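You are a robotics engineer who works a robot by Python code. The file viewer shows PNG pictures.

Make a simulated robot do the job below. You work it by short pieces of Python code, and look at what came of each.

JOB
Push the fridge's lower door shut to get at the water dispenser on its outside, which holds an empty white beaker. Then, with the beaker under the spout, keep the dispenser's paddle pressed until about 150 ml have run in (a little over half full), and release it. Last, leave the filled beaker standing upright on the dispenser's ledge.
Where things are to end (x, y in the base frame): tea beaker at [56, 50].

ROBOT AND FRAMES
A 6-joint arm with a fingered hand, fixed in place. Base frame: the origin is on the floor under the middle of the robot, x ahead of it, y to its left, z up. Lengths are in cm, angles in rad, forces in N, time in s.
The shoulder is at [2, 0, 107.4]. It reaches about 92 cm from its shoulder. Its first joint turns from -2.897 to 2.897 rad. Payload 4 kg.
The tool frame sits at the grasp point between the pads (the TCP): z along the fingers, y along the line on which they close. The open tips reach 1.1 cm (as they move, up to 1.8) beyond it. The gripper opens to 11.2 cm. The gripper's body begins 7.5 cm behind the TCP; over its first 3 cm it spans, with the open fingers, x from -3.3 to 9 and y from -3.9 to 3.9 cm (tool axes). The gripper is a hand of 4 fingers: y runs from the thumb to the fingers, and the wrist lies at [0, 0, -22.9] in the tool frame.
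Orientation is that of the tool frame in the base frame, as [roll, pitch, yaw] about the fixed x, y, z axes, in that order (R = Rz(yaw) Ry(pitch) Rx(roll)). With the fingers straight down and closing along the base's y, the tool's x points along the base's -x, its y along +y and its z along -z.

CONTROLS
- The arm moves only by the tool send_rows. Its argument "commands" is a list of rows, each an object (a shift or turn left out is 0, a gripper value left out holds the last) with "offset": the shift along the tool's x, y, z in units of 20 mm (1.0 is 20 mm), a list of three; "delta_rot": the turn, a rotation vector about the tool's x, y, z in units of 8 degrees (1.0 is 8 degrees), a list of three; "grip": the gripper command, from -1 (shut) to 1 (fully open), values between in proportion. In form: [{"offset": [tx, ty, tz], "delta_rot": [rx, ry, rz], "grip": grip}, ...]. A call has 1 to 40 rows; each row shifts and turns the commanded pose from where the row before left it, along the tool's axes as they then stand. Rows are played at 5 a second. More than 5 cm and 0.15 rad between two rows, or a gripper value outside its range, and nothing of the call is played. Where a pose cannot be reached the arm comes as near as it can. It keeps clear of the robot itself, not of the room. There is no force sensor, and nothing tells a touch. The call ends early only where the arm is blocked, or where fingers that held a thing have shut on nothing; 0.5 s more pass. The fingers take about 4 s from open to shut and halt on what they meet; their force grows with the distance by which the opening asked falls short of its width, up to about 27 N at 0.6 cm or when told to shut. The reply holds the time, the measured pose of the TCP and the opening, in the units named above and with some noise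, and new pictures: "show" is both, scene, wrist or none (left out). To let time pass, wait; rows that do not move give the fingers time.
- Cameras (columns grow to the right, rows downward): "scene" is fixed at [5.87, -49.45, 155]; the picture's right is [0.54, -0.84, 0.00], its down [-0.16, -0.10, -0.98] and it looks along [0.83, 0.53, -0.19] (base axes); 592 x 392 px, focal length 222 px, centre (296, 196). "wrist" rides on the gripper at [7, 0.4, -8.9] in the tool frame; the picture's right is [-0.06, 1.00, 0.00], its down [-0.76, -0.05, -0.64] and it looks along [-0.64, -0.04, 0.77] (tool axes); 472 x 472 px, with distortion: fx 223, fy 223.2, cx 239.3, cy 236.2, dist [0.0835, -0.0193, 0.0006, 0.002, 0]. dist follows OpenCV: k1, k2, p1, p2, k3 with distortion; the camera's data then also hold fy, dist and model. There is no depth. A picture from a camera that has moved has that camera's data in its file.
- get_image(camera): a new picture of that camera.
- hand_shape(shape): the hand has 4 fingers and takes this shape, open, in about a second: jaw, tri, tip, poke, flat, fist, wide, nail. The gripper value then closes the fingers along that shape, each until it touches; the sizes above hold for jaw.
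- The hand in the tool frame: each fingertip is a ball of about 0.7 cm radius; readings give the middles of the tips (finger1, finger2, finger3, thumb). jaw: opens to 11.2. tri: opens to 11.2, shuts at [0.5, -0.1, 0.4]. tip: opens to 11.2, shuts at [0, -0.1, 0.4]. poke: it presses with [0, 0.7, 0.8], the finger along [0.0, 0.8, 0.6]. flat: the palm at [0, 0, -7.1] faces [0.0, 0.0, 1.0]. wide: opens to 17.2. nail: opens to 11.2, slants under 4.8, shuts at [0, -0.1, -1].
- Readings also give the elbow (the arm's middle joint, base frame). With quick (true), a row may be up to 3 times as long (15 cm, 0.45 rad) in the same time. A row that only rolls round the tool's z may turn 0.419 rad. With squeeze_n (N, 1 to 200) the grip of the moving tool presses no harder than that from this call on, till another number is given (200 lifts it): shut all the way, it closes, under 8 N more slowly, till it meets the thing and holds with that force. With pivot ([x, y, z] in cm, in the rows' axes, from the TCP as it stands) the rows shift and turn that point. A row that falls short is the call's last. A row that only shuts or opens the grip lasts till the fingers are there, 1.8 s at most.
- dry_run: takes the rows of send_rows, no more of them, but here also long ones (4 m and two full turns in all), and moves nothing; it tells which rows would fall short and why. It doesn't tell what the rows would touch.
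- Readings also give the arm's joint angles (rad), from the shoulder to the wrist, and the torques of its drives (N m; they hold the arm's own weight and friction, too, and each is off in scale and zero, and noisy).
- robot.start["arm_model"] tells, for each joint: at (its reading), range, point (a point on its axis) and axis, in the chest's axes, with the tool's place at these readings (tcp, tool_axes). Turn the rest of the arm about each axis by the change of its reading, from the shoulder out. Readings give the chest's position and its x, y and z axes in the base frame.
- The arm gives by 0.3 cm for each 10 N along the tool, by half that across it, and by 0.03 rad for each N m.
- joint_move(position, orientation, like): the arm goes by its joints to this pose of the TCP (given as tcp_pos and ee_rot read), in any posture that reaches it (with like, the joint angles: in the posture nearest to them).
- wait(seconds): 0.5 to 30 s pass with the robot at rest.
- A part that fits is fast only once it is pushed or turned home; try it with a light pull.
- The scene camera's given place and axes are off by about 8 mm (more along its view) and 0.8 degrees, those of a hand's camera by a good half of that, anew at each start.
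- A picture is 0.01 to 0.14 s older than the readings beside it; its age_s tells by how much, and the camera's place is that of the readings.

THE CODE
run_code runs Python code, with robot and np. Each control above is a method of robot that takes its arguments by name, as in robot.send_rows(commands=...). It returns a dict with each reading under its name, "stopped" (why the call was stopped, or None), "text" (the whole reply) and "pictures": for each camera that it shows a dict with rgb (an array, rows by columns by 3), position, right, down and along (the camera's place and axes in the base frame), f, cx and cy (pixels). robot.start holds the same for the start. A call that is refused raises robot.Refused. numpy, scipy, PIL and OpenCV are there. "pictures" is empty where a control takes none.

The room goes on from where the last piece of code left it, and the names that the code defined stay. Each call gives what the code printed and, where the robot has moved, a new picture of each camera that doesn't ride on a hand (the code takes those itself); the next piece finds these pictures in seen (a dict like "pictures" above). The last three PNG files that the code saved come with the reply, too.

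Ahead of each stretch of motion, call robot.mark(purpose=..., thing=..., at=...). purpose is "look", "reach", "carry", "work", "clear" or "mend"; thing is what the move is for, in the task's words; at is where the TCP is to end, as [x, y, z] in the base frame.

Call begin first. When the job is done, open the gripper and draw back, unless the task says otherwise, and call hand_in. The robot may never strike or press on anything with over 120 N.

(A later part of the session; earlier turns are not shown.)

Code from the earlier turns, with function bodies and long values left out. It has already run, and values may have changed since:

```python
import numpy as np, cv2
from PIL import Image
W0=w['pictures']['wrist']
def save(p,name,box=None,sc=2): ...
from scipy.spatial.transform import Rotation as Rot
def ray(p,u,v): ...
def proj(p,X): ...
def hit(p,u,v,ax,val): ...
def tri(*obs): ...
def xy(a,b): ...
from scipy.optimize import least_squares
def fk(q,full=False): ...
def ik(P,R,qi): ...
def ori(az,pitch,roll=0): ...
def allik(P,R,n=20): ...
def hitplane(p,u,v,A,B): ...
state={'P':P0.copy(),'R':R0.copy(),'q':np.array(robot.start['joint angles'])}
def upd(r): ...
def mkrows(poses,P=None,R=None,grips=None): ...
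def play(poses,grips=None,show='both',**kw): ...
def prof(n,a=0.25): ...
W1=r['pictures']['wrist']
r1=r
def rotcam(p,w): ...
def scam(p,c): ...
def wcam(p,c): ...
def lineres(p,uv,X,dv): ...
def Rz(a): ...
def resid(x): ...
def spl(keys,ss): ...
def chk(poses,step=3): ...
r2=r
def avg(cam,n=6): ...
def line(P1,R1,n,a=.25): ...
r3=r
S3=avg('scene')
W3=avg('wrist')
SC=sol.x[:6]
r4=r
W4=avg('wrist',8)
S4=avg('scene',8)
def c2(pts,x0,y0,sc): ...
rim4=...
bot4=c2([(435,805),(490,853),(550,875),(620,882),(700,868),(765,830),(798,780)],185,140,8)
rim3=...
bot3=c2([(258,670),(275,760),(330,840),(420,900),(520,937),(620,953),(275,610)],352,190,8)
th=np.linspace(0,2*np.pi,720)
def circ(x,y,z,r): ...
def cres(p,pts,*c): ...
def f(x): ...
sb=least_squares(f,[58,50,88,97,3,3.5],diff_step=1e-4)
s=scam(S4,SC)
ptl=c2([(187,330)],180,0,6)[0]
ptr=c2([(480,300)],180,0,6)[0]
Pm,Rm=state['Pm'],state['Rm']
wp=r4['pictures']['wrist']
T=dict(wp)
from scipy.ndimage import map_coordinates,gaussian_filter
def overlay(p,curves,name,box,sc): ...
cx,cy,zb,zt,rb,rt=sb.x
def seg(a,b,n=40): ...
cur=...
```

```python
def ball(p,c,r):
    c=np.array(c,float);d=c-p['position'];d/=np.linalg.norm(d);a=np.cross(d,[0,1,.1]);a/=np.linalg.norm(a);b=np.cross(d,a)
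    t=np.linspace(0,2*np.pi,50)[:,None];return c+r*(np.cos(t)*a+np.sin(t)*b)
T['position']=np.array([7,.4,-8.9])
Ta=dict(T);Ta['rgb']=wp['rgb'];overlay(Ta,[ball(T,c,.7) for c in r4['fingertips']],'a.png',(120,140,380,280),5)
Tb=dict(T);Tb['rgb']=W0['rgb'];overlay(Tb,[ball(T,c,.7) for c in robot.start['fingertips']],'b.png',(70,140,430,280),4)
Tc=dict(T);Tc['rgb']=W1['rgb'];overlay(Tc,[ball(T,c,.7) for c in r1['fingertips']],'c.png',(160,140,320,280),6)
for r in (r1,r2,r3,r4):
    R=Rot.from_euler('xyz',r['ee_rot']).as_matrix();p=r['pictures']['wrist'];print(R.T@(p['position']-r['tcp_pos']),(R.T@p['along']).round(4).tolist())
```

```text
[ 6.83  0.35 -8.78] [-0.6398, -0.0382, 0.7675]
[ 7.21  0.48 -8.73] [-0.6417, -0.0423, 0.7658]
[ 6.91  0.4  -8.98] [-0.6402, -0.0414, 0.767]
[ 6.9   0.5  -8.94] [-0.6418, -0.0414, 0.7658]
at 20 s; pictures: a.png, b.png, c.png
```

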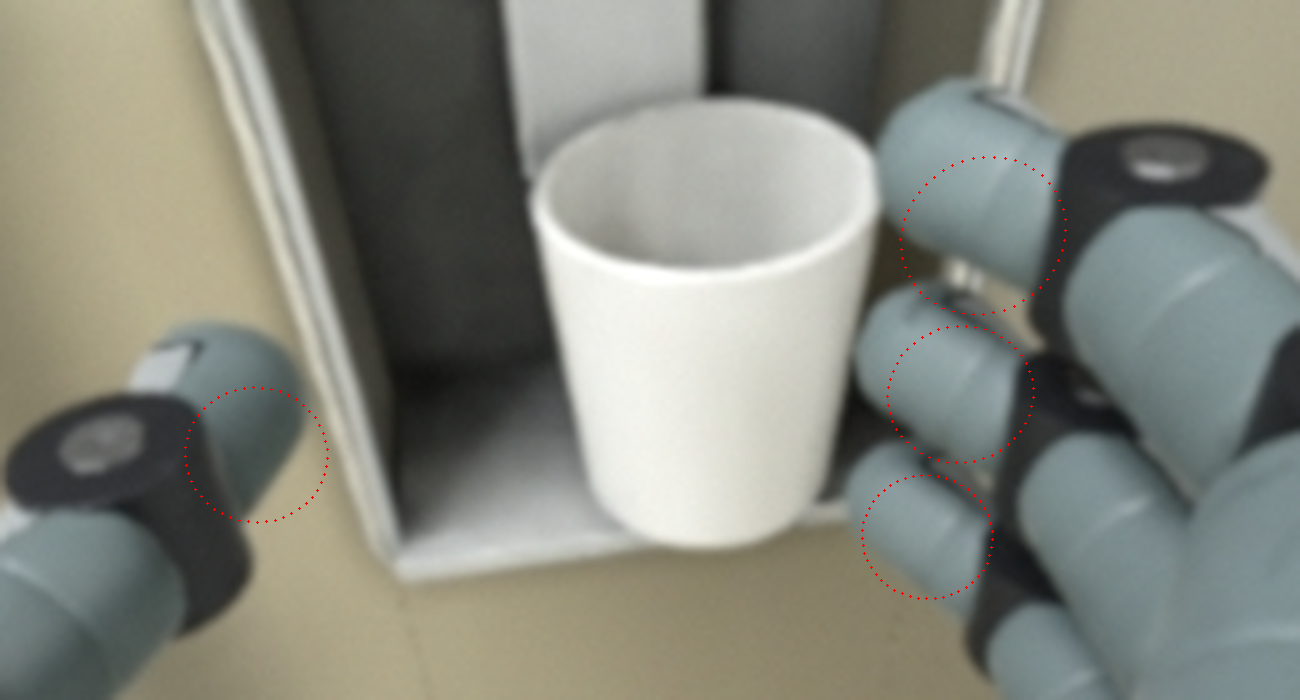

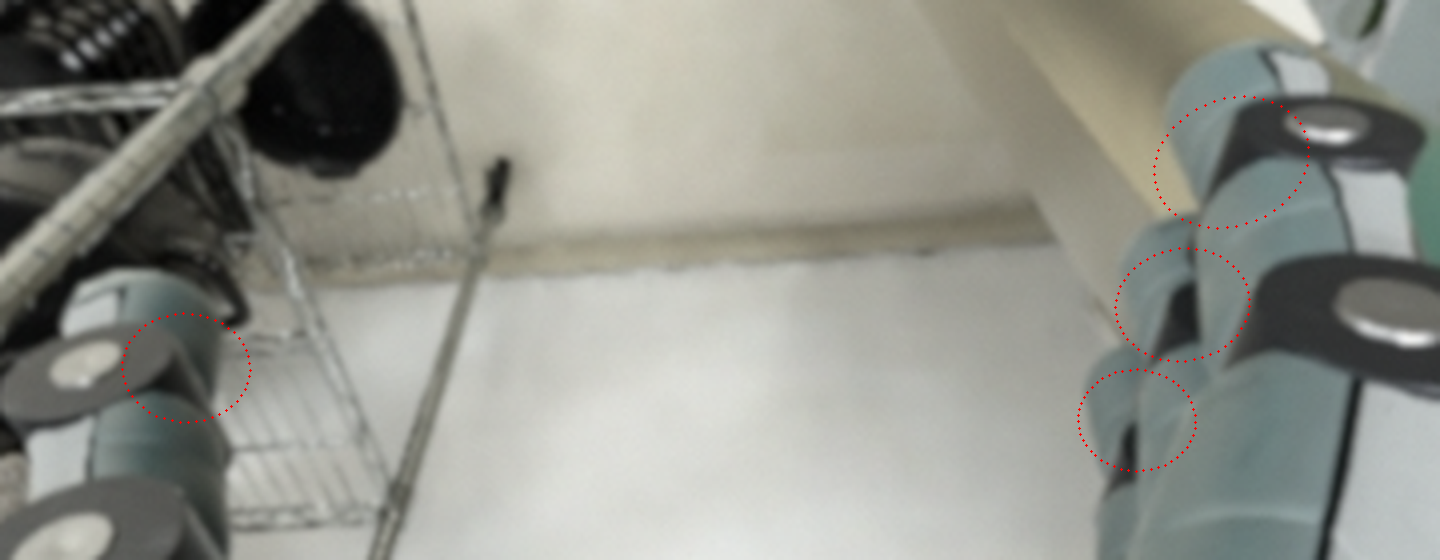

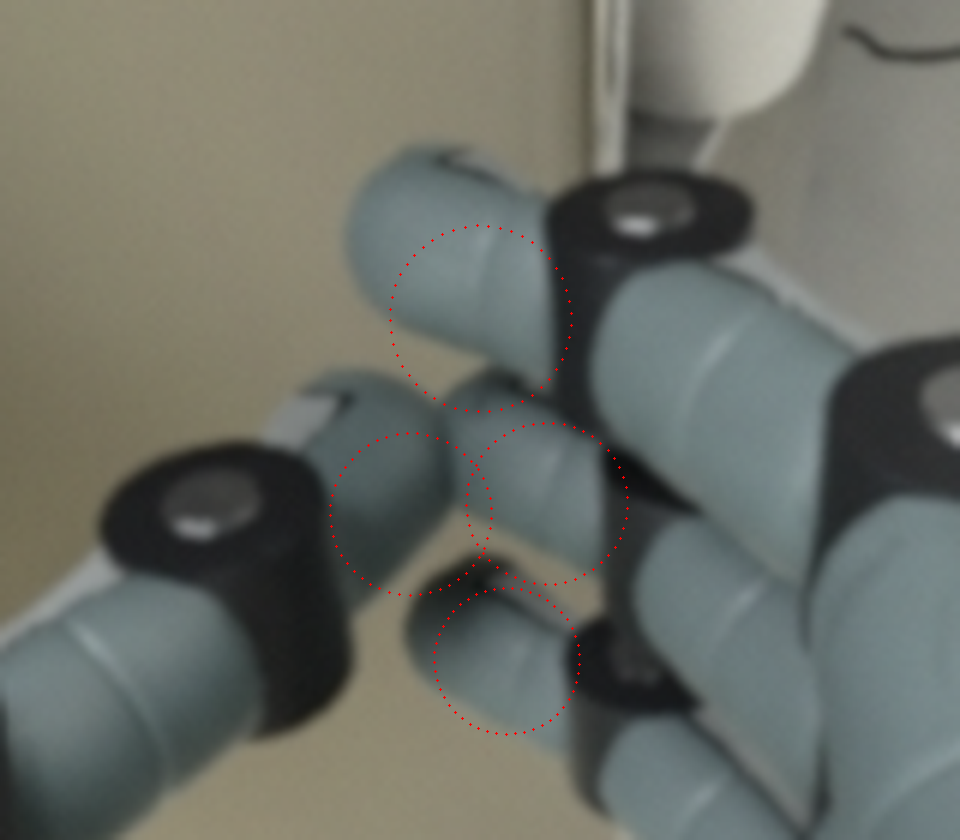

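```python
def c2(pts,x0,y0,sc): return np.array(pts,float)/sc+[x0-.5,y0-.5]
tipobs=np.r_[c2([(958,160),(927,357),(905,503),(222,400)],120,140,5),c2([(1248,107),(1188,275),(1145,395),(147,332)],70,140,4),c2([(440,238),(518,455),(480,628),(358,462)],160,140,6)]
tip3=np.r_[r4['fingertips'],robot.start['fingertips'],r1['fingertips']]
def edge(p,a,b,sign,n=12,w=3):
    g=gaussian_filter(p['rgb'].astype(float).mean(2),.7);a=np.array(a,float);b=np.array(b,float);d=(b-a)/np.linalg.norm(b-a);nn=np.array([d[1],-d[0]]);out=[]
    ts=np.arange(-w,w+.01,.1)
    for s in np.linspace(0,1,n):
        c=a+(b-a)*s;pr=np.mean([map_coordinates(g,(c+k*d+ts[:,None]*nn)[:,::-1].T,order=3,mode='nearest') for k in (-2,0,2)],0)
        out.append(c+nn*ts[np.argmax(sign*np.gradient(pr))])
    return np.array(out)
L={'fl':edge(W4,(126.5,5),(196,238),-1),'bl':edge(W4,(143,5),(180,140),1,w=5),'br':edge(W4,(312,5),(295,150),-1),'fr':edge(W4,(347,5),(304,225),1),'pl':edge(W4,(211,60),(224,168),1),'pr':edge(W4,(260,55),(260.7,152),-1)}
for k,v in L.items():
    c=np.polyfit(v[:,1],v[:,0],2);print(k,v[[0,-1]].ravel(),np.std(v[:,0]-np.polyval(c,v[:,1])).round(2))
pr3=edge(W3,(470,186),(447,209),-1,n=5)
def f(x,det=False):
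    cw=x[:6];cx,cy,zb,zt,rb,rt=x[6:12];xl,xr,yf,pl,pr,py,ex,ey,yl=x[12:]
    w3,w4,t,w0,w1=[wcam(p,cw) for p in (W3,W4,T,W0,W1)];Z=[0,0,1]
    o=[cw[:3]/.008,cw[3:]/.5,(proj(t,tip3)-tipobs).ravel()/2.5,cres(w4,rim4-.25,cx,cy,zt,rt),cres(w3,rim3-.25,cx,cy,zt,rt),cres(w4,bot4-.25,cx,cy,zb,rb),cres(w3,bot3-.25,cx,cy,zb,rb),
       [lineres(w4,u,[xl,yf,0],Z) for u in L['fl']],[lineres(w4,u,[xr,yf+.3,0],Z) for u in L['fr']],[lineres(w4,u,[pl,py,0],Z) for u in L['pl'][::2]],[lineres(w4,u,[pr,py,0],Z) for u in L['pr'][::2]],[lineres(w3,u,[pr,py,0],Z) for u in pr3],
       [lineres(w3,u,[xl,yf,0],Z) for u in c2([(178,668),(300,535)],352,190,8)],
       [lineres(w1,(0,256.5),[ex,ey,0],Z),lineres(w1,(100,289),[ex,ey,0],Z),lineres(w1,(231,331),[ex,ey,0],Z),lineres(w0,(471,324),[ex,ey,0],Z),lineres(w0,(355,187),[ex,ey,0],Z),lineres(w0,(272,80),[ex,ey,0],Z)],
       [lineres(w4,u,[0,yl,zb],[1,0,0]) for u in c2([(120,900),(950,790)],185,140,8)]+[lineres(w3,u,[0,yl,zb],[1,0,0]) for u in c2([(280,903),(380,893)],352,190,8)]]
    return o if det else np.concatenate([np.ravel(a) for a in o])
x0=np.r_[np.zeros(6),sb.x,49.4,63.1,48.7,54,58.5,54.7,37.5,19.2,48.6]
sc_=np.r_[[.01]*3,[1]*18]
sj=least_squares(lambda y:f(x0+(y-10)*sc_),np.full(21,10.),diff_step=1e-3,loss='soft_l1');X=x0+(sj.x-10)*sc_
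print(np.degrees(X[:3]),X[3:6],X[6:12],X[12:]);[print(np.round(a,1)) for a in f(X,True)];CW=X[:6]
```

```text
fl [126.5    5.   197.15 237.66] 0.37
bl [145.22   4.39 180.96 139.74] 0.44
br [309.72   4.73 294.11 149.9 ] 0.3
fr [347.     5.   303.51 224.9 ] 0.6
pl [210.21  60.1  223.31 168.08] 0.15
pr [259.4  55.  260.4 152. ] 0.1
[-0.66 -0.46  0.42] [0.36 0.27 0.57] [57.9  50.56 90.12 98.65  3.21  3.83] [49.55 63.27 48.94 54.08 58.63 54.64 37.77 18.71 48.47]
[-1.4 -1.   0.9]
[0.7 0.5 1.1]
[ 1.   1.1  1.8 -0.8  1.  -0.3 -0.8  1.3 -1.1  0.  -0.2 -1.2 -0.7 -0.7 -0.6  0.7 -0.   0.9 -0.1 -0.2 -0.  -0.6  1.   0.1]
[-0.4  0.3  0.4 -0.5 -0.3  0.3  0.2  0.3  0.  -0.3 -0.2  0.3]
[ 1.7  0.7  0.2 -0.4 -0.8 -0.4 -0.9 -1.7 -0.9  0.1  0.8]
[-0.4 -0.1  0.  -0.  -0.1 -0.2 -0.2]
[ 0.5  0.1 -0.5  0.2  0.7  0.3 -0.4]
[-0.2 -0.3 -0.4 -0.3 -0.4 -0.5 -0.3  0.7  0.6  0.5  0.6  0.5]
[ 0.2  0.2  0.5  0.5  0.4  0.2  0.  -0.4 -1.7 -0.  -0.6 -0.6]
[ 0.3  0.1 -0.1  0.  -0.  -0.3]
[-0.5 -0.1 -0.1  0.2  0.2  0.3]
[-0.1 -0.  -0.   0.1  0.1]
[-0.1  0.1]
[ 0.4 -0.6  0.  -0.1  0.2  0.2]
[-0.4  0.6 -0.  -0.1]
at 20 s; pictures: none, as the robot has not moved
```

```python
Tc=wcam(T,CW);J={}
for nm,pts in dict(open=[(808,341),(843,436),(190,462),(153,562)],mid=[(706,343),(818,431),(281,457),(158,560)],nine=[(772,344),(862,440),(222,462),(131,573)]).items():
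    J[nm]=np.array([hit(Tc,u/2,v/2,0,x) for (u,v),x in zip(pts,(2.75,2.85,.9,1.0))]);print(nm,J[nm][:,1:].ravel())
print('radii',[ (hit(Tc,b/2,v/2,0,x)-hit(Tc,a/2,v/2,0,x))[1]/2 for a,b,v,x in [(665,747,346,2.65),(742,891,440,2.75),(243,320,463,.8),(97,225,567,.9)]])
def handpts(op):
    s=(op-5.86)/(8.9-5.86);j=J['mid']+(J['nine']-J['mid'])*s;out=[]
    for x in (1.9,0,-1.9):
        ch=np.array([[x,op/2+.65,.5,.7],[x,*j[0,1:],.72],[x,*j[1,1:],.9],[x,3,-7.5,1.]])
        out+= [np.linspace(ch[i],ch[i+1],6) for i in range(3)]
    ch=np.array([[0,-op/2-.75,.25,.78],[0,*j[2,1:],.8],[0,*j[3,1:],1.],[0,-3,-7.5,1.1]])
    return np.concatenate(out),np.concatenate([np.linspace(ch[i],ch[i+1],6) for i in range(3)])
def clear(P,R,op,B=(57.9,50.56)):
    F,Th=handpts(op);res=[]
    for A,side in ((F,1),(Th,-1)):
        W=P+A[:,:3]@R.T;dx=(63.27-W[:,0]) if side>0 else (W[:,0]-49.55);dy=48.9-W[:,1]
        d=np.where((dx>0)&(dy>0),np.hypot(dx,dy),np.maximum(dx,dy))-A[:,3]
        db=np.hypot(W[:,0]-B[0],W[:,1]-B[1])-(3.17+(W[:,2]-90.1)*.072)-A[:,3]
        res+=[d.min(),db.min()]
    return np.array(res)
for pitch in (12,):
  for back in (.4,.9,1.2):
    for az in (66,70,74,78,82):
        R=ori(az,pitch);h=ori(az,0)
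        best=max(((clear(np.array([57.9,50.56,95.8])-back*h[:,2]+o*h[:,1],R,8.4).min(),o) for o in np.arange(-.6,.6,.05)))
        P=np.array([57.9,50.56,95.8])-back*h[:,2]+best[1]*h[:,1]
        print(pitch,back,az,round(best[1],2),P,clear(P,R,8.4),'| press',clear(np.array([56.35,52,96])-back*h[:,2],R,7.2)[[0,2]])
```

```text
open [ 5.73 -1.59  4.73 -4.2  -5.64 -1.39 -4.82 -4.06]
mid [ 4.28 -1.35  4.53 -4.07 -3.78 -1.39 -4.77 -4.02]
nine [ 5.2  -1.59  4.87 -4.29 -4.96 -1.45 -5.05 -4.25]
radii [np.float64(0.6172759570709632), np.float64(0.7713834006724523), np.float64(0.8170614264239204), np.float64(1.0415632101302803)]
12 0.4 66 -0.2 [57.55 50.28 95.8 ] [0.23 0.27 0.8  0.77] | press [ 2.14 -0.47]
12 0.4 70 -0.25 [57.53 50.27 95.8 ] [0.18 0.22 1.03 0.82] | press [ 2.06 -0.31]
12 0.4 74 -0.3 [57.5  50.26 95.8 ] [0.16 0.17 1.35 0.87] | press [ 2.   -0.12]
12 0.4 78 -0.35 [57.47 50.24 95.8 ] [0.17 0.12 1.63 0.92] | press [1.92 0.12]
12 0.4 82 -0.35 [57.5  50.21 95.8 ] [0.15 0.12 1.93 0.92] | press [1.76 0.47]
12 0.9 66 -0.1 [57.44 49.78 95.8 ] [0.38 0.34 0.86 0.74] | press [ 2.34 -0.67]
12 0.9 70 -0.15 [57.45 49.77 95.8 ] [0.26 0.29 1.21 0.79] | press [ 2.23 -0.48]
12 0.9 74 -0.2 [57.46 49.75 95.8 ] [0.2  0.24 1.52 0.83] | press [ 2.14 -0.2 ]
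12 0.9 78 -0.25 [57.47 49.73 95.8 ] [0.17 0.19 1.81 0.88] | press [2.02 0.22]
12 0.9 82 -0.3 [57.48 49.71 95.8 ] [0.17 0.14 2.06 0.93] | press [1.83 0.62]
12 1.2 66 0.05 [57.46 49.44 95.8 ] [0.5  0.5  1.04 0.64] | press [ 2.47 -0.79]
12 1.2 70 -0.1 [57.4  49.47 95.8 ] [0.35 0.35 1.29 0.78] | press [ 2.33 -0.56]
12 1.2 74 -0.2 [57.38 49.46 95.8 ] [0.29 0.25 1.56 0.88] | press [ 2.22 -0.12]
12 1.2 78 -0.25 [57.41 49.44 95.8 ] [0.24 0.2  1.85 0.93] | press [2.08 0.3 ]
12 1.2 82 -0.25 [57.49 49.41 95.8 ] [0.16 0.2  2.15 0.93] | press [1.87 0.72]
at 20 s; pictures: none, as the robot has not moved
```

```python
Rg=ori(77,12);h=ori(77,0)
Pg=np.array([57.9,50.56,95.8])-.6*h[:,2]-.3*h[:,1];Pp=Pg-5*h[:,2];print(Pg,Pp)
keys=[(54,37,104.5,83,4,0),(55.3,40.5,98.6,79,9,0),(*Pp,77,12,0)]
n=11;poses=spl(keys,prof(n));chk(poses)
robot.mark(purpose='reach',thing='white beaker',at=[float(a) for a in Pg.round(1)])
r=play(poses,[.5]*n);r5=r;print(r['fingertips'])
W5=avg('wrist',8)
cur=[circ(57.9,50.56,98.65,3.83)[::8],circ(57.9,50.56,90.12,3.21)[::8],seg([49.55,48.94,90.1],[49.55,48.94,114]),seg([63.27,49.2,90.1],[63.27,49.2,114]),seg([49.55,48.47,90.1],[63.27,48.47,90.1]),seg([54.08,54.64,97.],[54.08,54.64,108.7]),seg([58.63,54.64,97],[58.63,54.64,108.7])]
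overlay(wcam(W5,CW),cur,'a.png',(0,0,472,472),2.5)
```

```text
[57.47 50.04 95.8 ] [56.35 45.17 95.8 ]
0 [ 54.05  37.09 104.22] [-0.14  1.02  0.    1.57 -1.37 -0.18  0.57] 0.0 elbow [ 36.78   4.79 124.44]
3 [ 54.74  38.73 100.77] [-0.18  1.06  0.    1.56 -1.29 -0.23  0.57] 0.0 elbow [ 37.18   6.29 123.08]
6 [55.59 41.59 97.67] [-0.24  1.1   0.    1.51 -1.18 -0.28  0.62] 0.0 elbow [ 37.28   8.72 121.63]
9 [56.3 44.9 95.9] [-0.31  1.13  0.    1.44 -1.09 -0.31  0.71] 0.0 elbow [ 37.01  11.27 120.46]
10 [56.35 45.17 95.8 ] [-0.32  1.14  0.    1.43 -1.08 -0.32  0.72] 0.0 elbow [ 36.98  11.47 120.38]
t 22.3 stopped None tcp [56.39, 44.94, 95.89] rot [-3.139, -1.365, 1.341] open 8.43 
 q [-0.312, 1.138, 0.0, 1.429, -1.086, -0.316, 0.71] tau [-0.08, -18.76, -0.04, -3.38, -1.7, -0.93, 0.02]
 err [ 0.04 -0.23  0.09] [ 0.21 -0.02 -0.02]
[[1.93, 4.95, 0.52], [-0.04, 4.97, 0.45], [-1.96, 4.95, 0.37], [-0.05, -4.96, 0.3]]
at 22 s; pictures: scene, a.png
```

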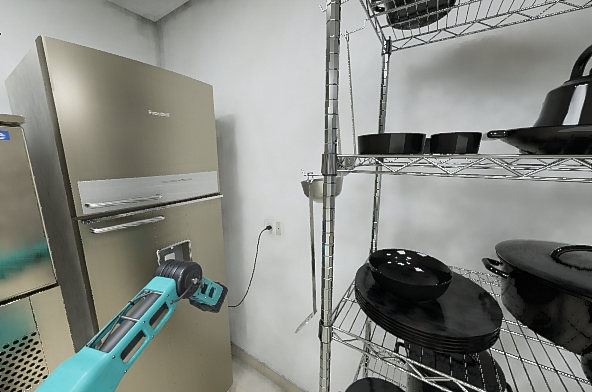

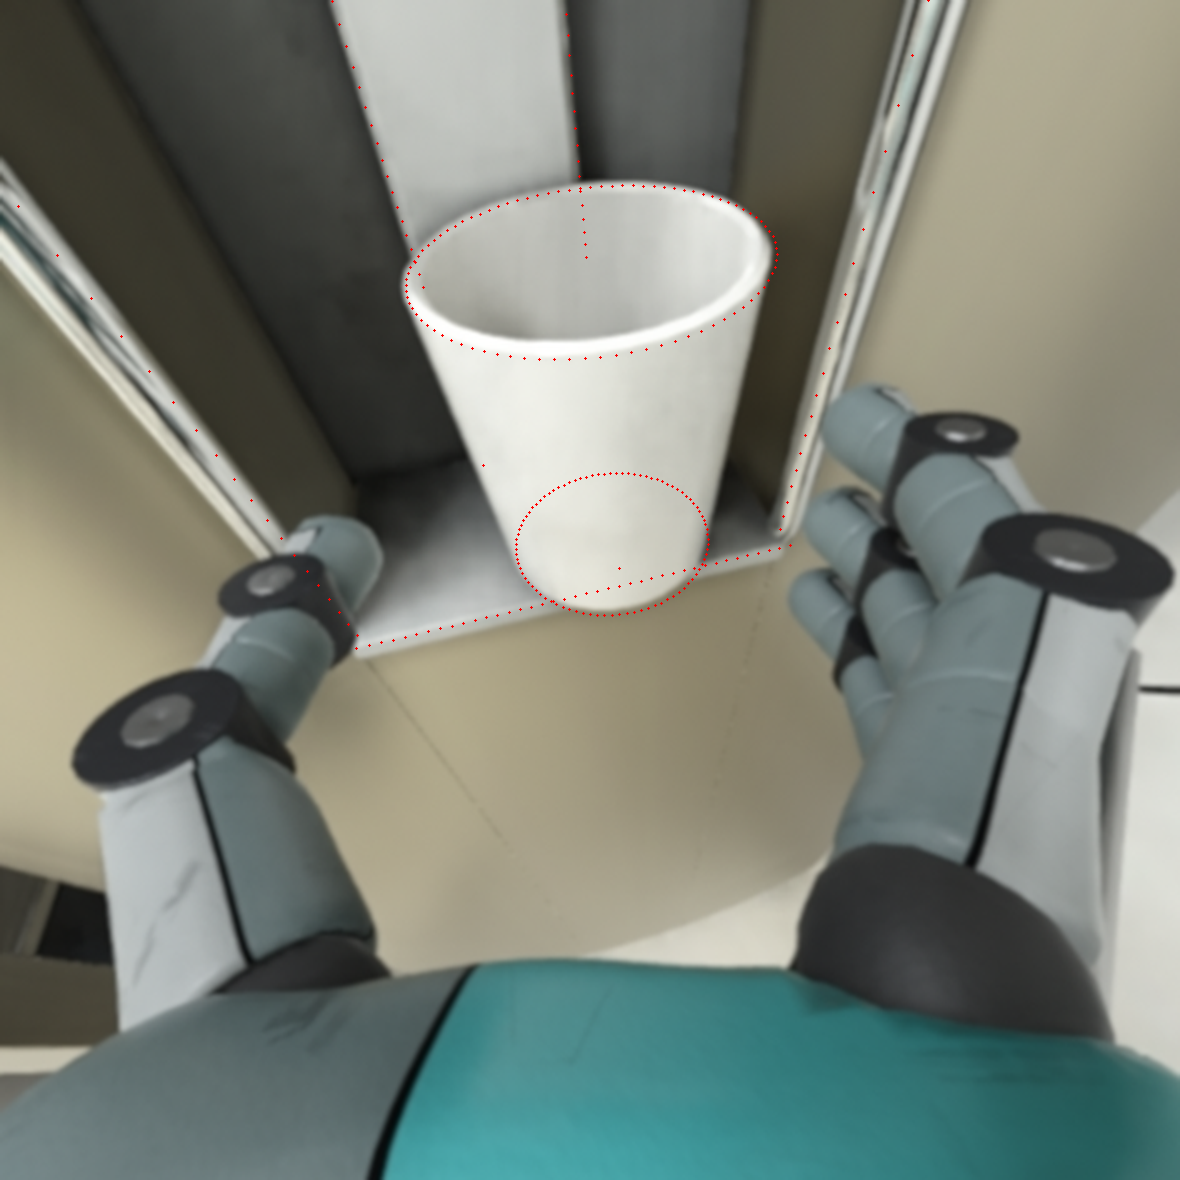

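```python
Pg=np.array([57.9,50.56,95.8])-.5*h[:,2]-.48*h[:,1]
r=play(line(Pg,Rg,8,.3),show='wrist');r6=r;print(r['fingertips'])
save(r['pictures']['wrist'],'a.png')
if r['stopped'] is None and np.linalg.norm(state['Pm']-Pg)<.4:
    P1=Pg+.3*h[:,1]
    r=play([(Pg+.2*h[:,1],Rg),(P1,Rg),(P1,Rg),(P1,Rg),(P1,Rg)],[-1]*5,squeeze_n=18);r7=r;print(r['fingertips'])
    W7=avg('wrist',8);overlay(wcam(W7,CW),cur,'b.png',(0,0,472,472),2.5)
```

```text
t 24.3 stopped None tcp [57.32, 49.91, 95.86] rot [-3.136, -1.368, 1.339] open 8.43 
 q [-0.398, 1.185, 0.0, 1.264, -0.991, -0.314, 0.855] tau [-0.26, -19.32, -0.11, -3.89, -1.64, -0.99, -0.06]
 err [ 0.   -0.27  0.06] [ 0.39 -0.02  0.03]
[[1.93, 4.95, 0.52], [-0.04, 4.97, 0.45], [-1.96, 4.95, 0.37], [-0.05, -4.96, 0.3]]
t 25.8 stopped None tcp [57.63, 49.73, 95.91] rot [-3.136, -1.368, 1.339] open 5.96 
 q [-0.393, 1.19, 0.0, 1.248, -0.993, -0.305, 0.86] tau [-0.71, -19.37, -0.1, -3.92, -1.83, -0.85, -0.03]
 err [ 0.02 -0.38  0.11] [ 0.39 -0.02  0.03]
[[1.86, 3.52, 0.4], [-0.03, 3.39, 0.51], [-1.88, 3.36, 0.46], [0.02, -4.15, 0.25]]
at 26 s; pictures: scene, a.png, b.png
```

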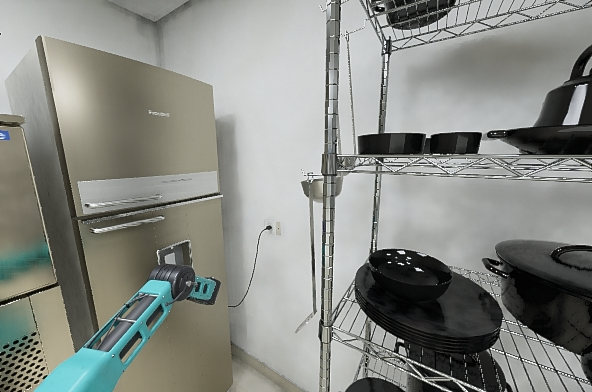

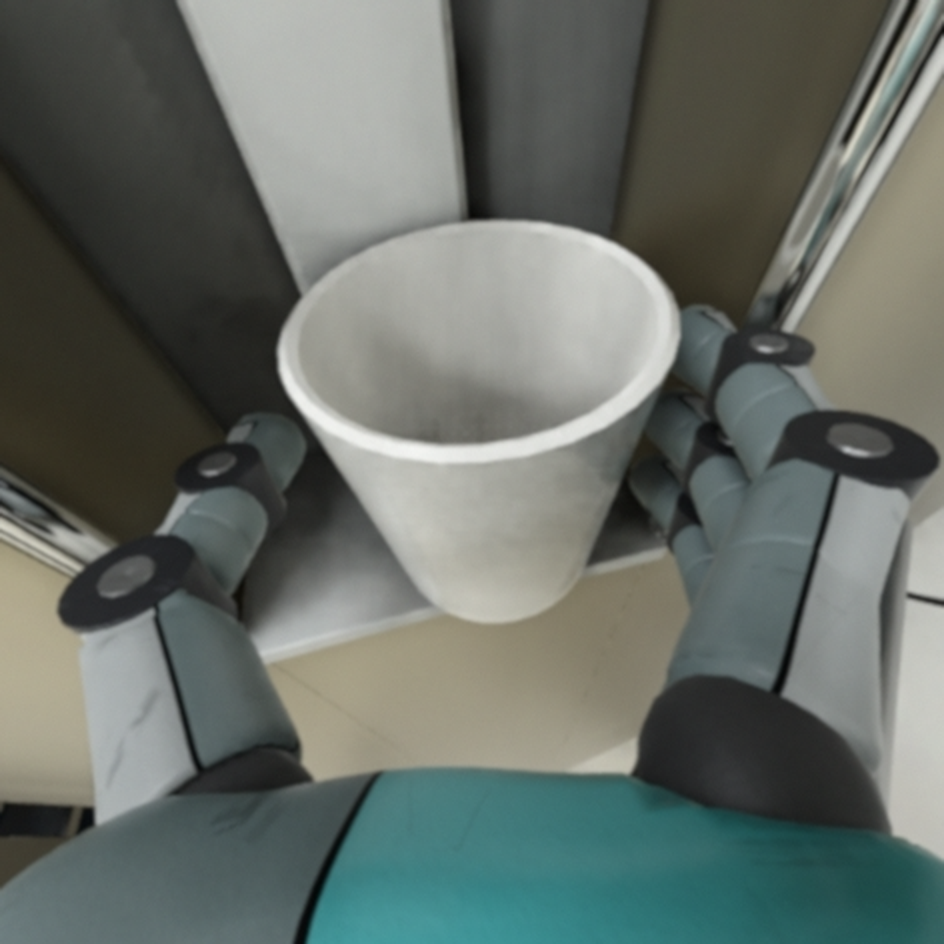

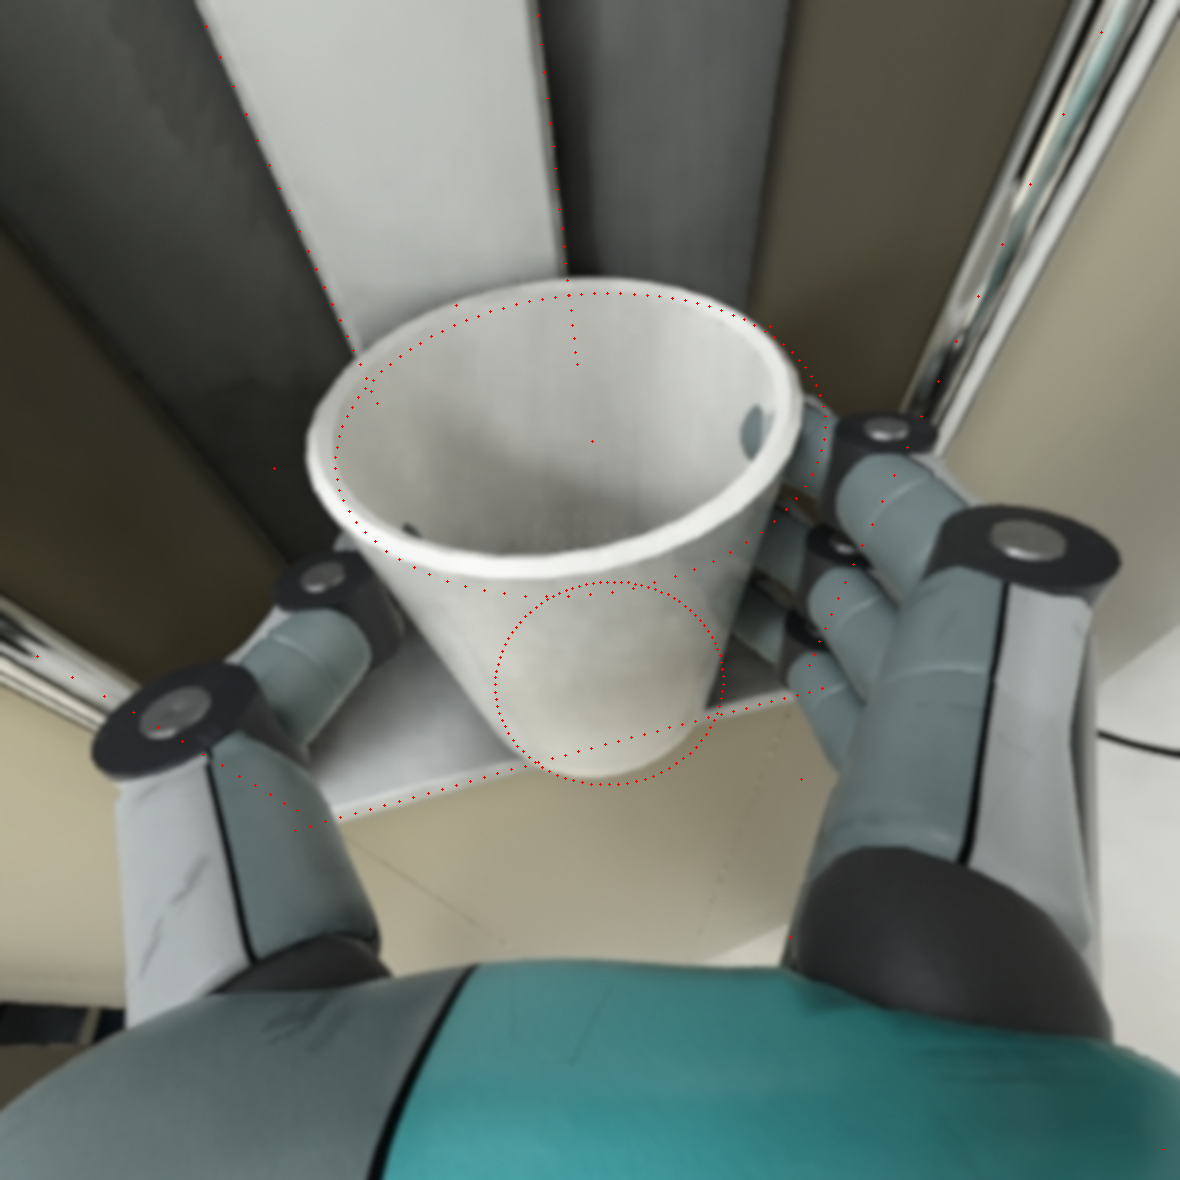

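```python
W7b=avg('wrist',8)
save(W7b,'a.png',(110,95,340,325),5);save(r6['pictures']['wrist'],'b.png',(125,95,355,325),5);save(W5,'c.png',(140,60,330,260),6)
print(robot.dry_run(commands=[{'offset':[0,0,0]}])['text'])
```

```text
every row is in reach
fingertips at the last pose, as now bent (base frame): [[61.2, 50.1, 97.6], [61.0, 49.7, 95.7], [60.8, 49.4, 93.8], [53.7, 51.2, 95.7]]
at 26 s; pictures: scene, a.png, b.png, c.png
```

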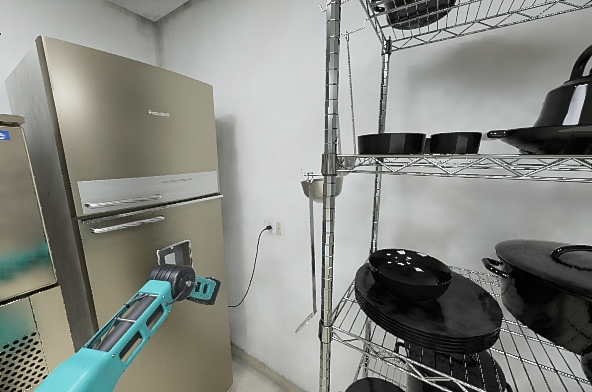

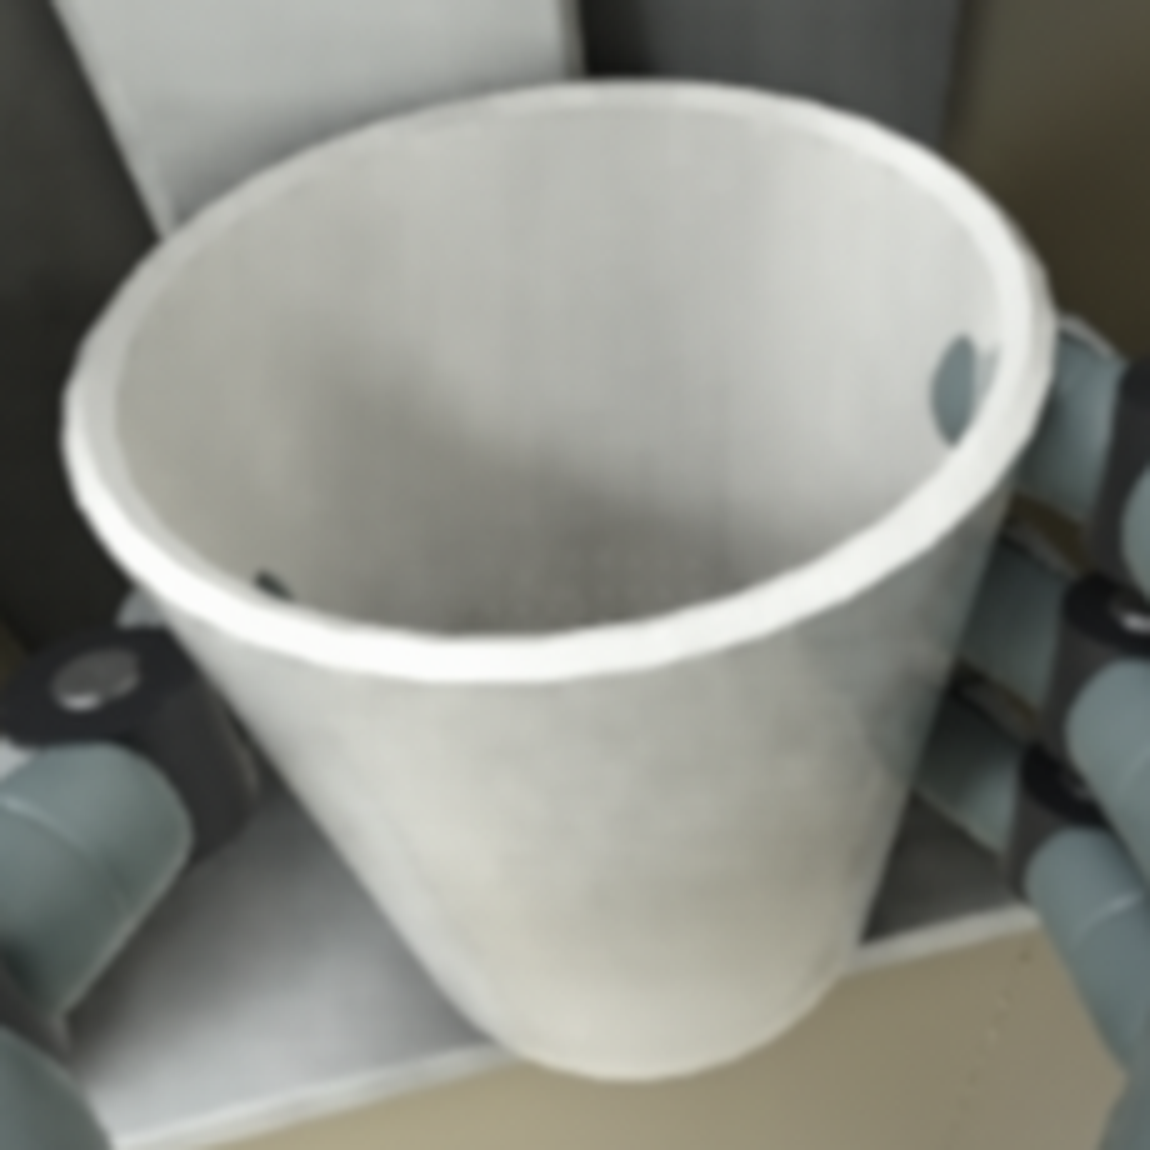

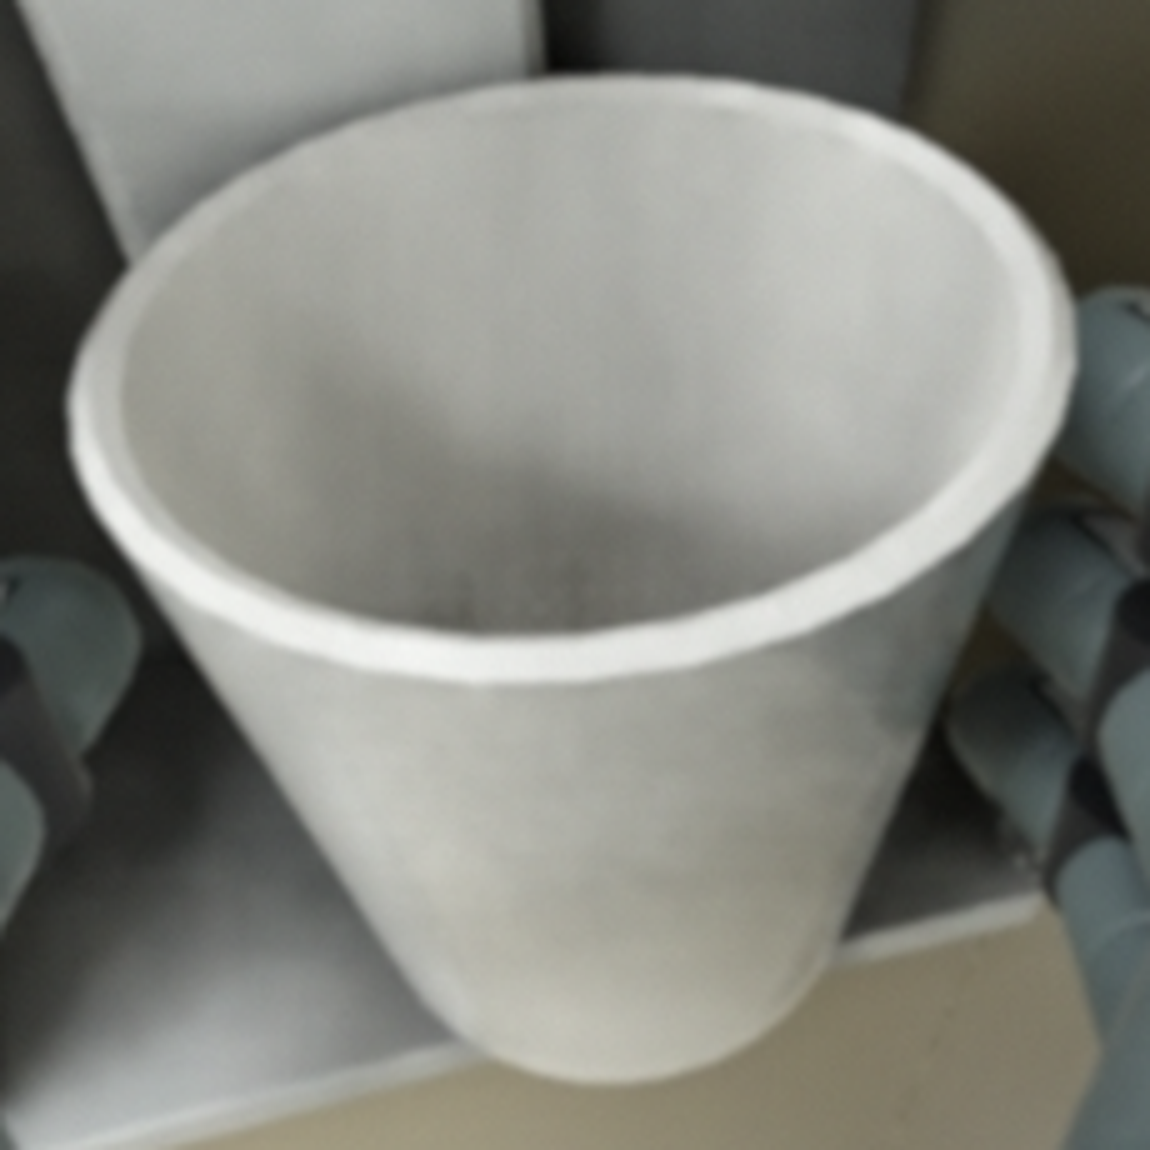

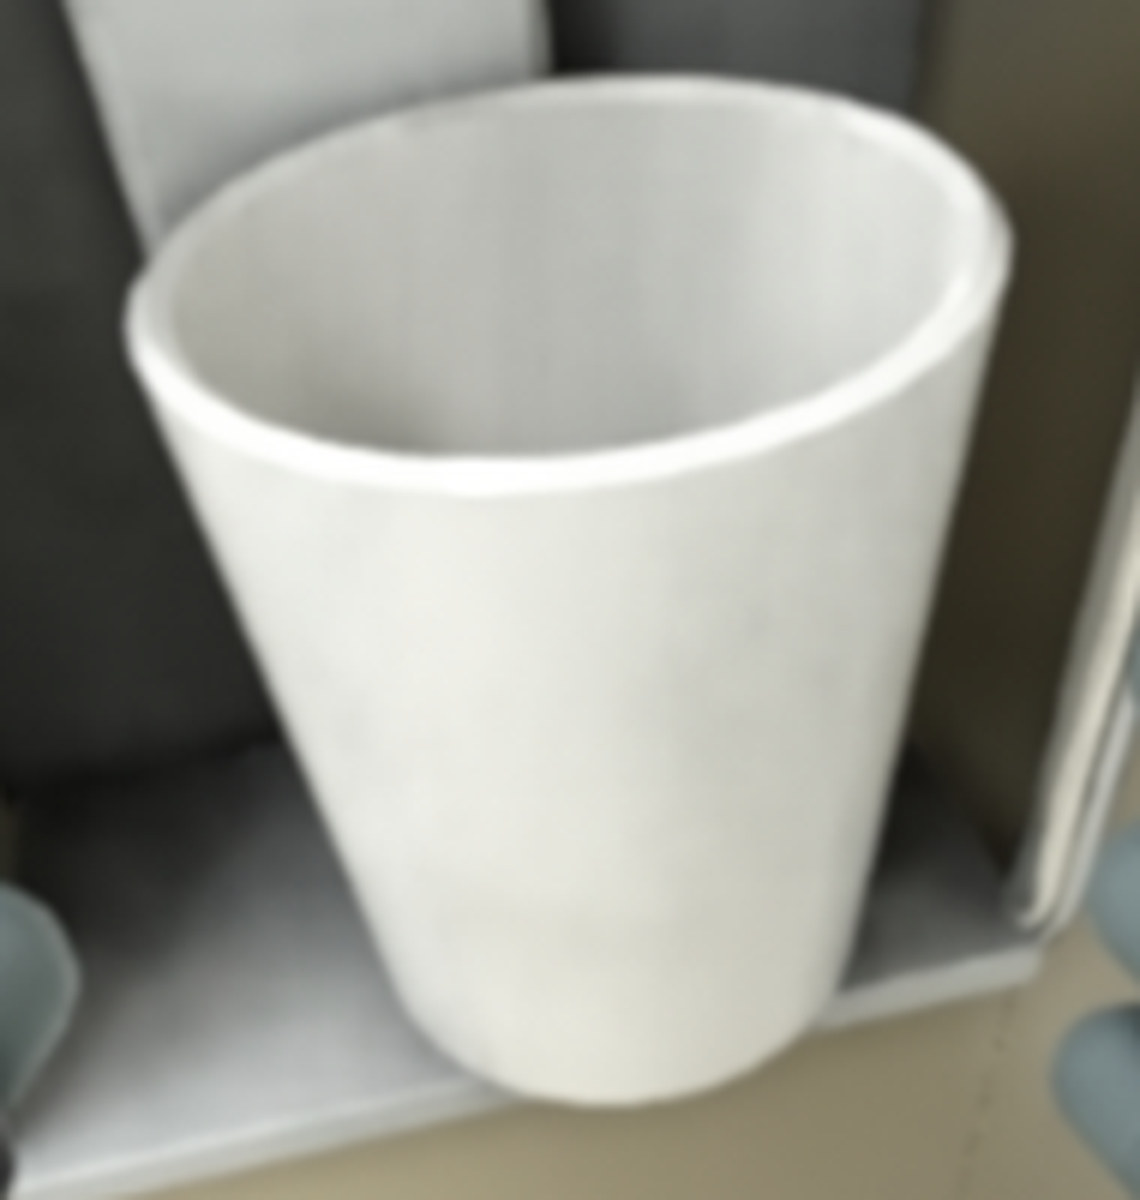

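```python
W6=r6['pictures']['wrist']
rim5=c2([(127,320),(160,250),(260,170),(400,112),(550,77),(680,73),(820,90),(930,135),(1010,240),(950,340),(820,425),(650,478),(480,494),(320,480),(200,430)],140,60,6)
bot5=c2([(410,1015),(460,1068),(530,1097),(610,1106),(700,1094),(780,1055),(830,1000)],140,60,6)
rim6=c2([(70,420),(130,265),(250,165),(400,103),(550,75),(700,75),(850,110),(980,185),(1075,335),(1010,480),(850,600),(680,665),(510,683),(350,665),(200,605),(110,520)],125,95,5)
bot6=c2([(430,1005),(490,1055),(550,1077),(610,1084),(690,1070),(770,1025),(825,965)],125,95,5)
rim7=c2([(63,430),(160,245),(280,162),(420,108),(590,78),(720,83),(850,118),(970,190),(1055,340),(990,480),(830,600),(660,665),(490,682),(340,665),(190,605),(100,520)],110,95,5)
in7=c2([(118,420),(170,285),(600,103),(820,135),(950,220),(1002,320),(950,450),(800,560),(650,618),(490,635),(330,615),(200,550)],110,95,5)
bot7=c2([(455,1003),(510,1052),(570,1074),(635,1081),(710,1068),(790,1025),(845,968)],110,95,5)
L5={'pl':edge(W5,(134,4),(162,92),1,n=5),'pr':edge(W5,(226,4),(231.5,68),-1,n=5)}
L7={'pl':edge(W7b,(80,4),(139,133),1,n=5),'pr':edge(W7b,(212,4),(222,105),-1,n=5,w=2)}
def f(x,det=False):
    cw=x[:6];cx,cy,zb,zt,rb,rt=x[6:12];xl,xr,yf,pl,pr,py,ex,ey,yl=x[12:21];d6=x[21:24]
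    w3,w4,t,w0,w1,w5,w6,w7=[wcam(p,cw) for p in (W3,W4,T,W0,W1,W5,W6,W7b)];Z=[0,0,1];w6['position']=w6['position']+d6
    o=[cw[:3]/.008,cw[3:]/.5,d6/.1,(proj(t,tip3)-tipobs).ravel()/2.5,cres(w4,rim4-.25,cx,cy,zt,rt),cres(w3,rim3-.25,cx,cy,zt,rt),cres(w4,bot4-.25,cx,cy,zb,rb),cres(w3,bot3-.25,cx,cy,zb,rb),
       cres(w5,rim5,cx,cy,zt,rt),cres(w5,bot5,cx,cy,zb,rb),cres(w6,rim6,cx,cy,zt,rt),cres(w6,bot6,cx,cy,zb,rb),
       [lineres(w4,u,[xl,yf,0],Z) for u in L['fl']],[lineres(w4,u,[xr,yf+.3,0],Z) for u in L['fr']],[lineres(w4,u,[pl,py,0],Z) for u in L['pl'][::2]],[lineres(w4,u,[pr,py,0],Z) for u in L['pr'][::2]],[lineres(w3,u,[pr,py,0],Z) for u in pr3],
       [lineres(w,u,[a,py,0],Z) for w,l in ((w5,L5),(w7,L7)) for k,a in (('pl',pl),('pr',pr)) for u in l[k]],
       [lineres(w3,u,[xl,yf,0],Z) for u in c2([(178,668),(300,535)],352,190,8)],
       [lineres(w1,(0,256.5),[ex,ey,0],Z),lineres(w1,(100,289),[ex,ey,0],Z),lineres(w1,(231,331),[ex,ey,0],Z),lineres(w0,(471,324),[ex,ey,0],Z),lineres(w0,(355,187),[ex,ey,0],Z),lineres(w0,(272,80),[ex,ey,0],Z)],
       [lineres(w4,u,[0,yl,zb],[1,0,0]) for u in c2([(120,900),(950,790)],185,140,8)]+[lineres(w3,u,[0,yl,zb],[1,0,0]) for u in c2([(280,903),(380,893)],352,190,8)]]
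    return o if det else np.concatenate([np.ravel(a) for a in o])
x0=np.r_[X[:21],0,0,0];sc_=np.r_[[.01]*3,[1]*21]
sj=least_squares(lambda y:f(x0+(y-10)*sc_),np.full(24,10.),diff_step=1e-3,loss='soft_l1');X=x0+(sj.x-10)*sc_
print(np.degrees(X[:3]),X[3:6],X[6:12],X[12:]);print([round(float(np.sqrt(np.mean(np.square(a)))),1) for a in f(X,True)]);CW=X[:6]
cx,cy,zb,zt,rb,rt=X[6:12];Hh=zt-zb
def circ3(c,ax,r):
    a=np.cross([0,1,0],ax);a/=np.linalg.norm(a);b=np.cross(ax,a);return c+r*(np.cos(th)[:,None]*a+np.sin(th)[:,None]*b)
def cres3(p,pts,c,ax,r):
    uv=proj(p,circ3(c,ax,r)).astype(np.float32);return np.array([cv2.pointPolygonTest(uv,(float(a),float(b)),True) for a,b in pts])
def unit(v): return np.array(v,float)/np.linalg.norm(v)
def fitb(w,rim,bot,g):
    def ff(x):
        c=x[:3];ax=unit([x[3]-1,x[4]-1,1]);return np.r_[cres3(w,rim,c,ax,rt),cres3(w,bot,c-Hh*ax,ax,rb)]
    s=least_squares(ff,[*g,1,1],diff_step=2e-4);return s.x[:3],unit([s.x[3]-1,s.x[4]-1,1]),np.std(s.fun)
w7=wcam(W7b,CW);C7,A7,e=fitb(w7,rim7,bot7,[57.5,50.8,98.7]);print('top',C7,'axis',A7*57.3,'bottom',C7-Hh*A7,e)
si=least_squares(lambda x:cres3(w7,in7,C7,A7,x[0]),[3.4],diff_step=1e-3);ri=si.x[0];print('inner',ri,si.fun)
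k=(rt-rb)/Hh
for base in (.4,.6,.8):
    hs=np.linspace(0,Hh-base,500);rr=ri-k*(Hh-base-hs);V=np.cumsum(np.pi*rr**2)*(hs[1]);print(base,'cap',V[-1],'depth below rim for 120/150/180',[round(Hh-base-np.interp(v,V,hs),2) for v in (120,150,180)])
print(W7b['position'],state['P']+state['R']@[7,.4,-8.9])
```

```text
[-0.54 -0.83  0.15] [0.47 0.29 0.66] [57.84 50.79 90.06 98.6   3.22  3.83] [49.47 63.21 49.05 54.01 58.54 54.87 37.79 18.67 48.66 -0.08 -0.09  0.04]
[1.3, 1.0, 0.7, 0.8, 0.5, 0.9, 0.4, 0.5, 0.8, 0.3, 0.9, 0.3, 0.5, 0.7, 0.3, 0.3, 0.2, 0.7, 0.1, 0.6, 0.4]
top [57.62 50.82 98.82] axis [ 0.32 -0.12 57.3 ] bottom [57.58 50.84 90.28] 0.7197122086507548
inner 3.447289574568355 [ 0.01  1.16  0.    0.55  1.42 -0.5   0.09  0.66 -0.68 -0.78 -0.98 -0.1 ]
0.4 cap 255.81530784901375 depth below rim for 120/150/180 [np.float64(3.95), np.float64(3.02), np.float64(2.12)]
0.6 cap 250.6366458934619 depth below rim for 120/150/180 [np.float64(3.79), np.float64(2.86), np.float64(1.97)]
0.8 cap 245.4058587444927 depth below rim for 120/150/180 [np.float64(3.63), np.float64(2.7), np.float64(1.82)]
[ 56.42  42.59 104.67] [ 56.37  42.96 104.5 ]
at 26 s; pictures: none, as the robot has not moved
```

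```python
BT=state['R'].T@(C7-state['P']);AT=state['R'].T@A7;print(BT)
def bpose(c,az,pitch=12): 
    R=ori(az,pitch);return np.array(c,float)-R@BT,R
w6=wcam(W6,CW);w4=wcam(W4,CW)
print('back corners',hit(w7,310,50,0,63.1),hit(w7,40,130,0,49.45),hit(w4,*L['bl'][3],0,49.45),hit(w4,*L['br'][3],0,63.1))
print('paddle side back edge',hit(w7,*c2([(585,60)],110,95,5)[0],0,58.54))
ks=[(57.55,50.78,98.98,77.4),(57.3,50.72,99.05,78.6),(56.95,50.7,99.05,80.3),(56.6,50.7,99.05,82),(56.37,50.72,99.05,83.4),(56.28,50.75,99.05,84)]
poses=[bpose(k[:3],k[3]) for k in ks]
robot.mark(purpose='carry',thing='white beaker under the spout',at=[float(a) for a in poses[-1][0].round(1)])
r=play(poses,[-1]*6,squeeze_n=12);r8=r;print(r['fingertips'])
W8=avg('wrist',8);save(W8,'a.png',sc=2.5);save(W8,'b.png',(110,95,340,325),5)
g=robot.get_image(camera='wrist');print(g.keys())
```

```text
[ 3.1  -0.15  0.05]
back corners [ 63.1   55.51 100.32] [49.45 56.03 98.73] [ 49.45  55.8  109.67] [ 63.1   55.82 108.35]
paddle side back edge [58.54 53.87 99.32]
t 27.5 stopped None tcp [56.45, 50.03, 96.04] rot [-3.136, -1.364, 1.462] open 5.67 
 q [-0.372, 1.23, 0.0, 1.145, -1.084, -0.182, 0.862] tau [-1.35, -20.3, -0.17, -4.46, -2.32, -1.4, -0.07]
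 err [ 0.1  -0.02  0.01] [0.16 0.05 0.08]
[[1.86, 3.36, 0.38], [0.0, 3.37, 0.52], [-1.85, 3.14, 0.47], [0.02, -3.88, 0.24]]
dict_keys(['stopped', 'text', 'taken', 'pictures'])
at 27 s; pictures: scene, a.png, b.png
```

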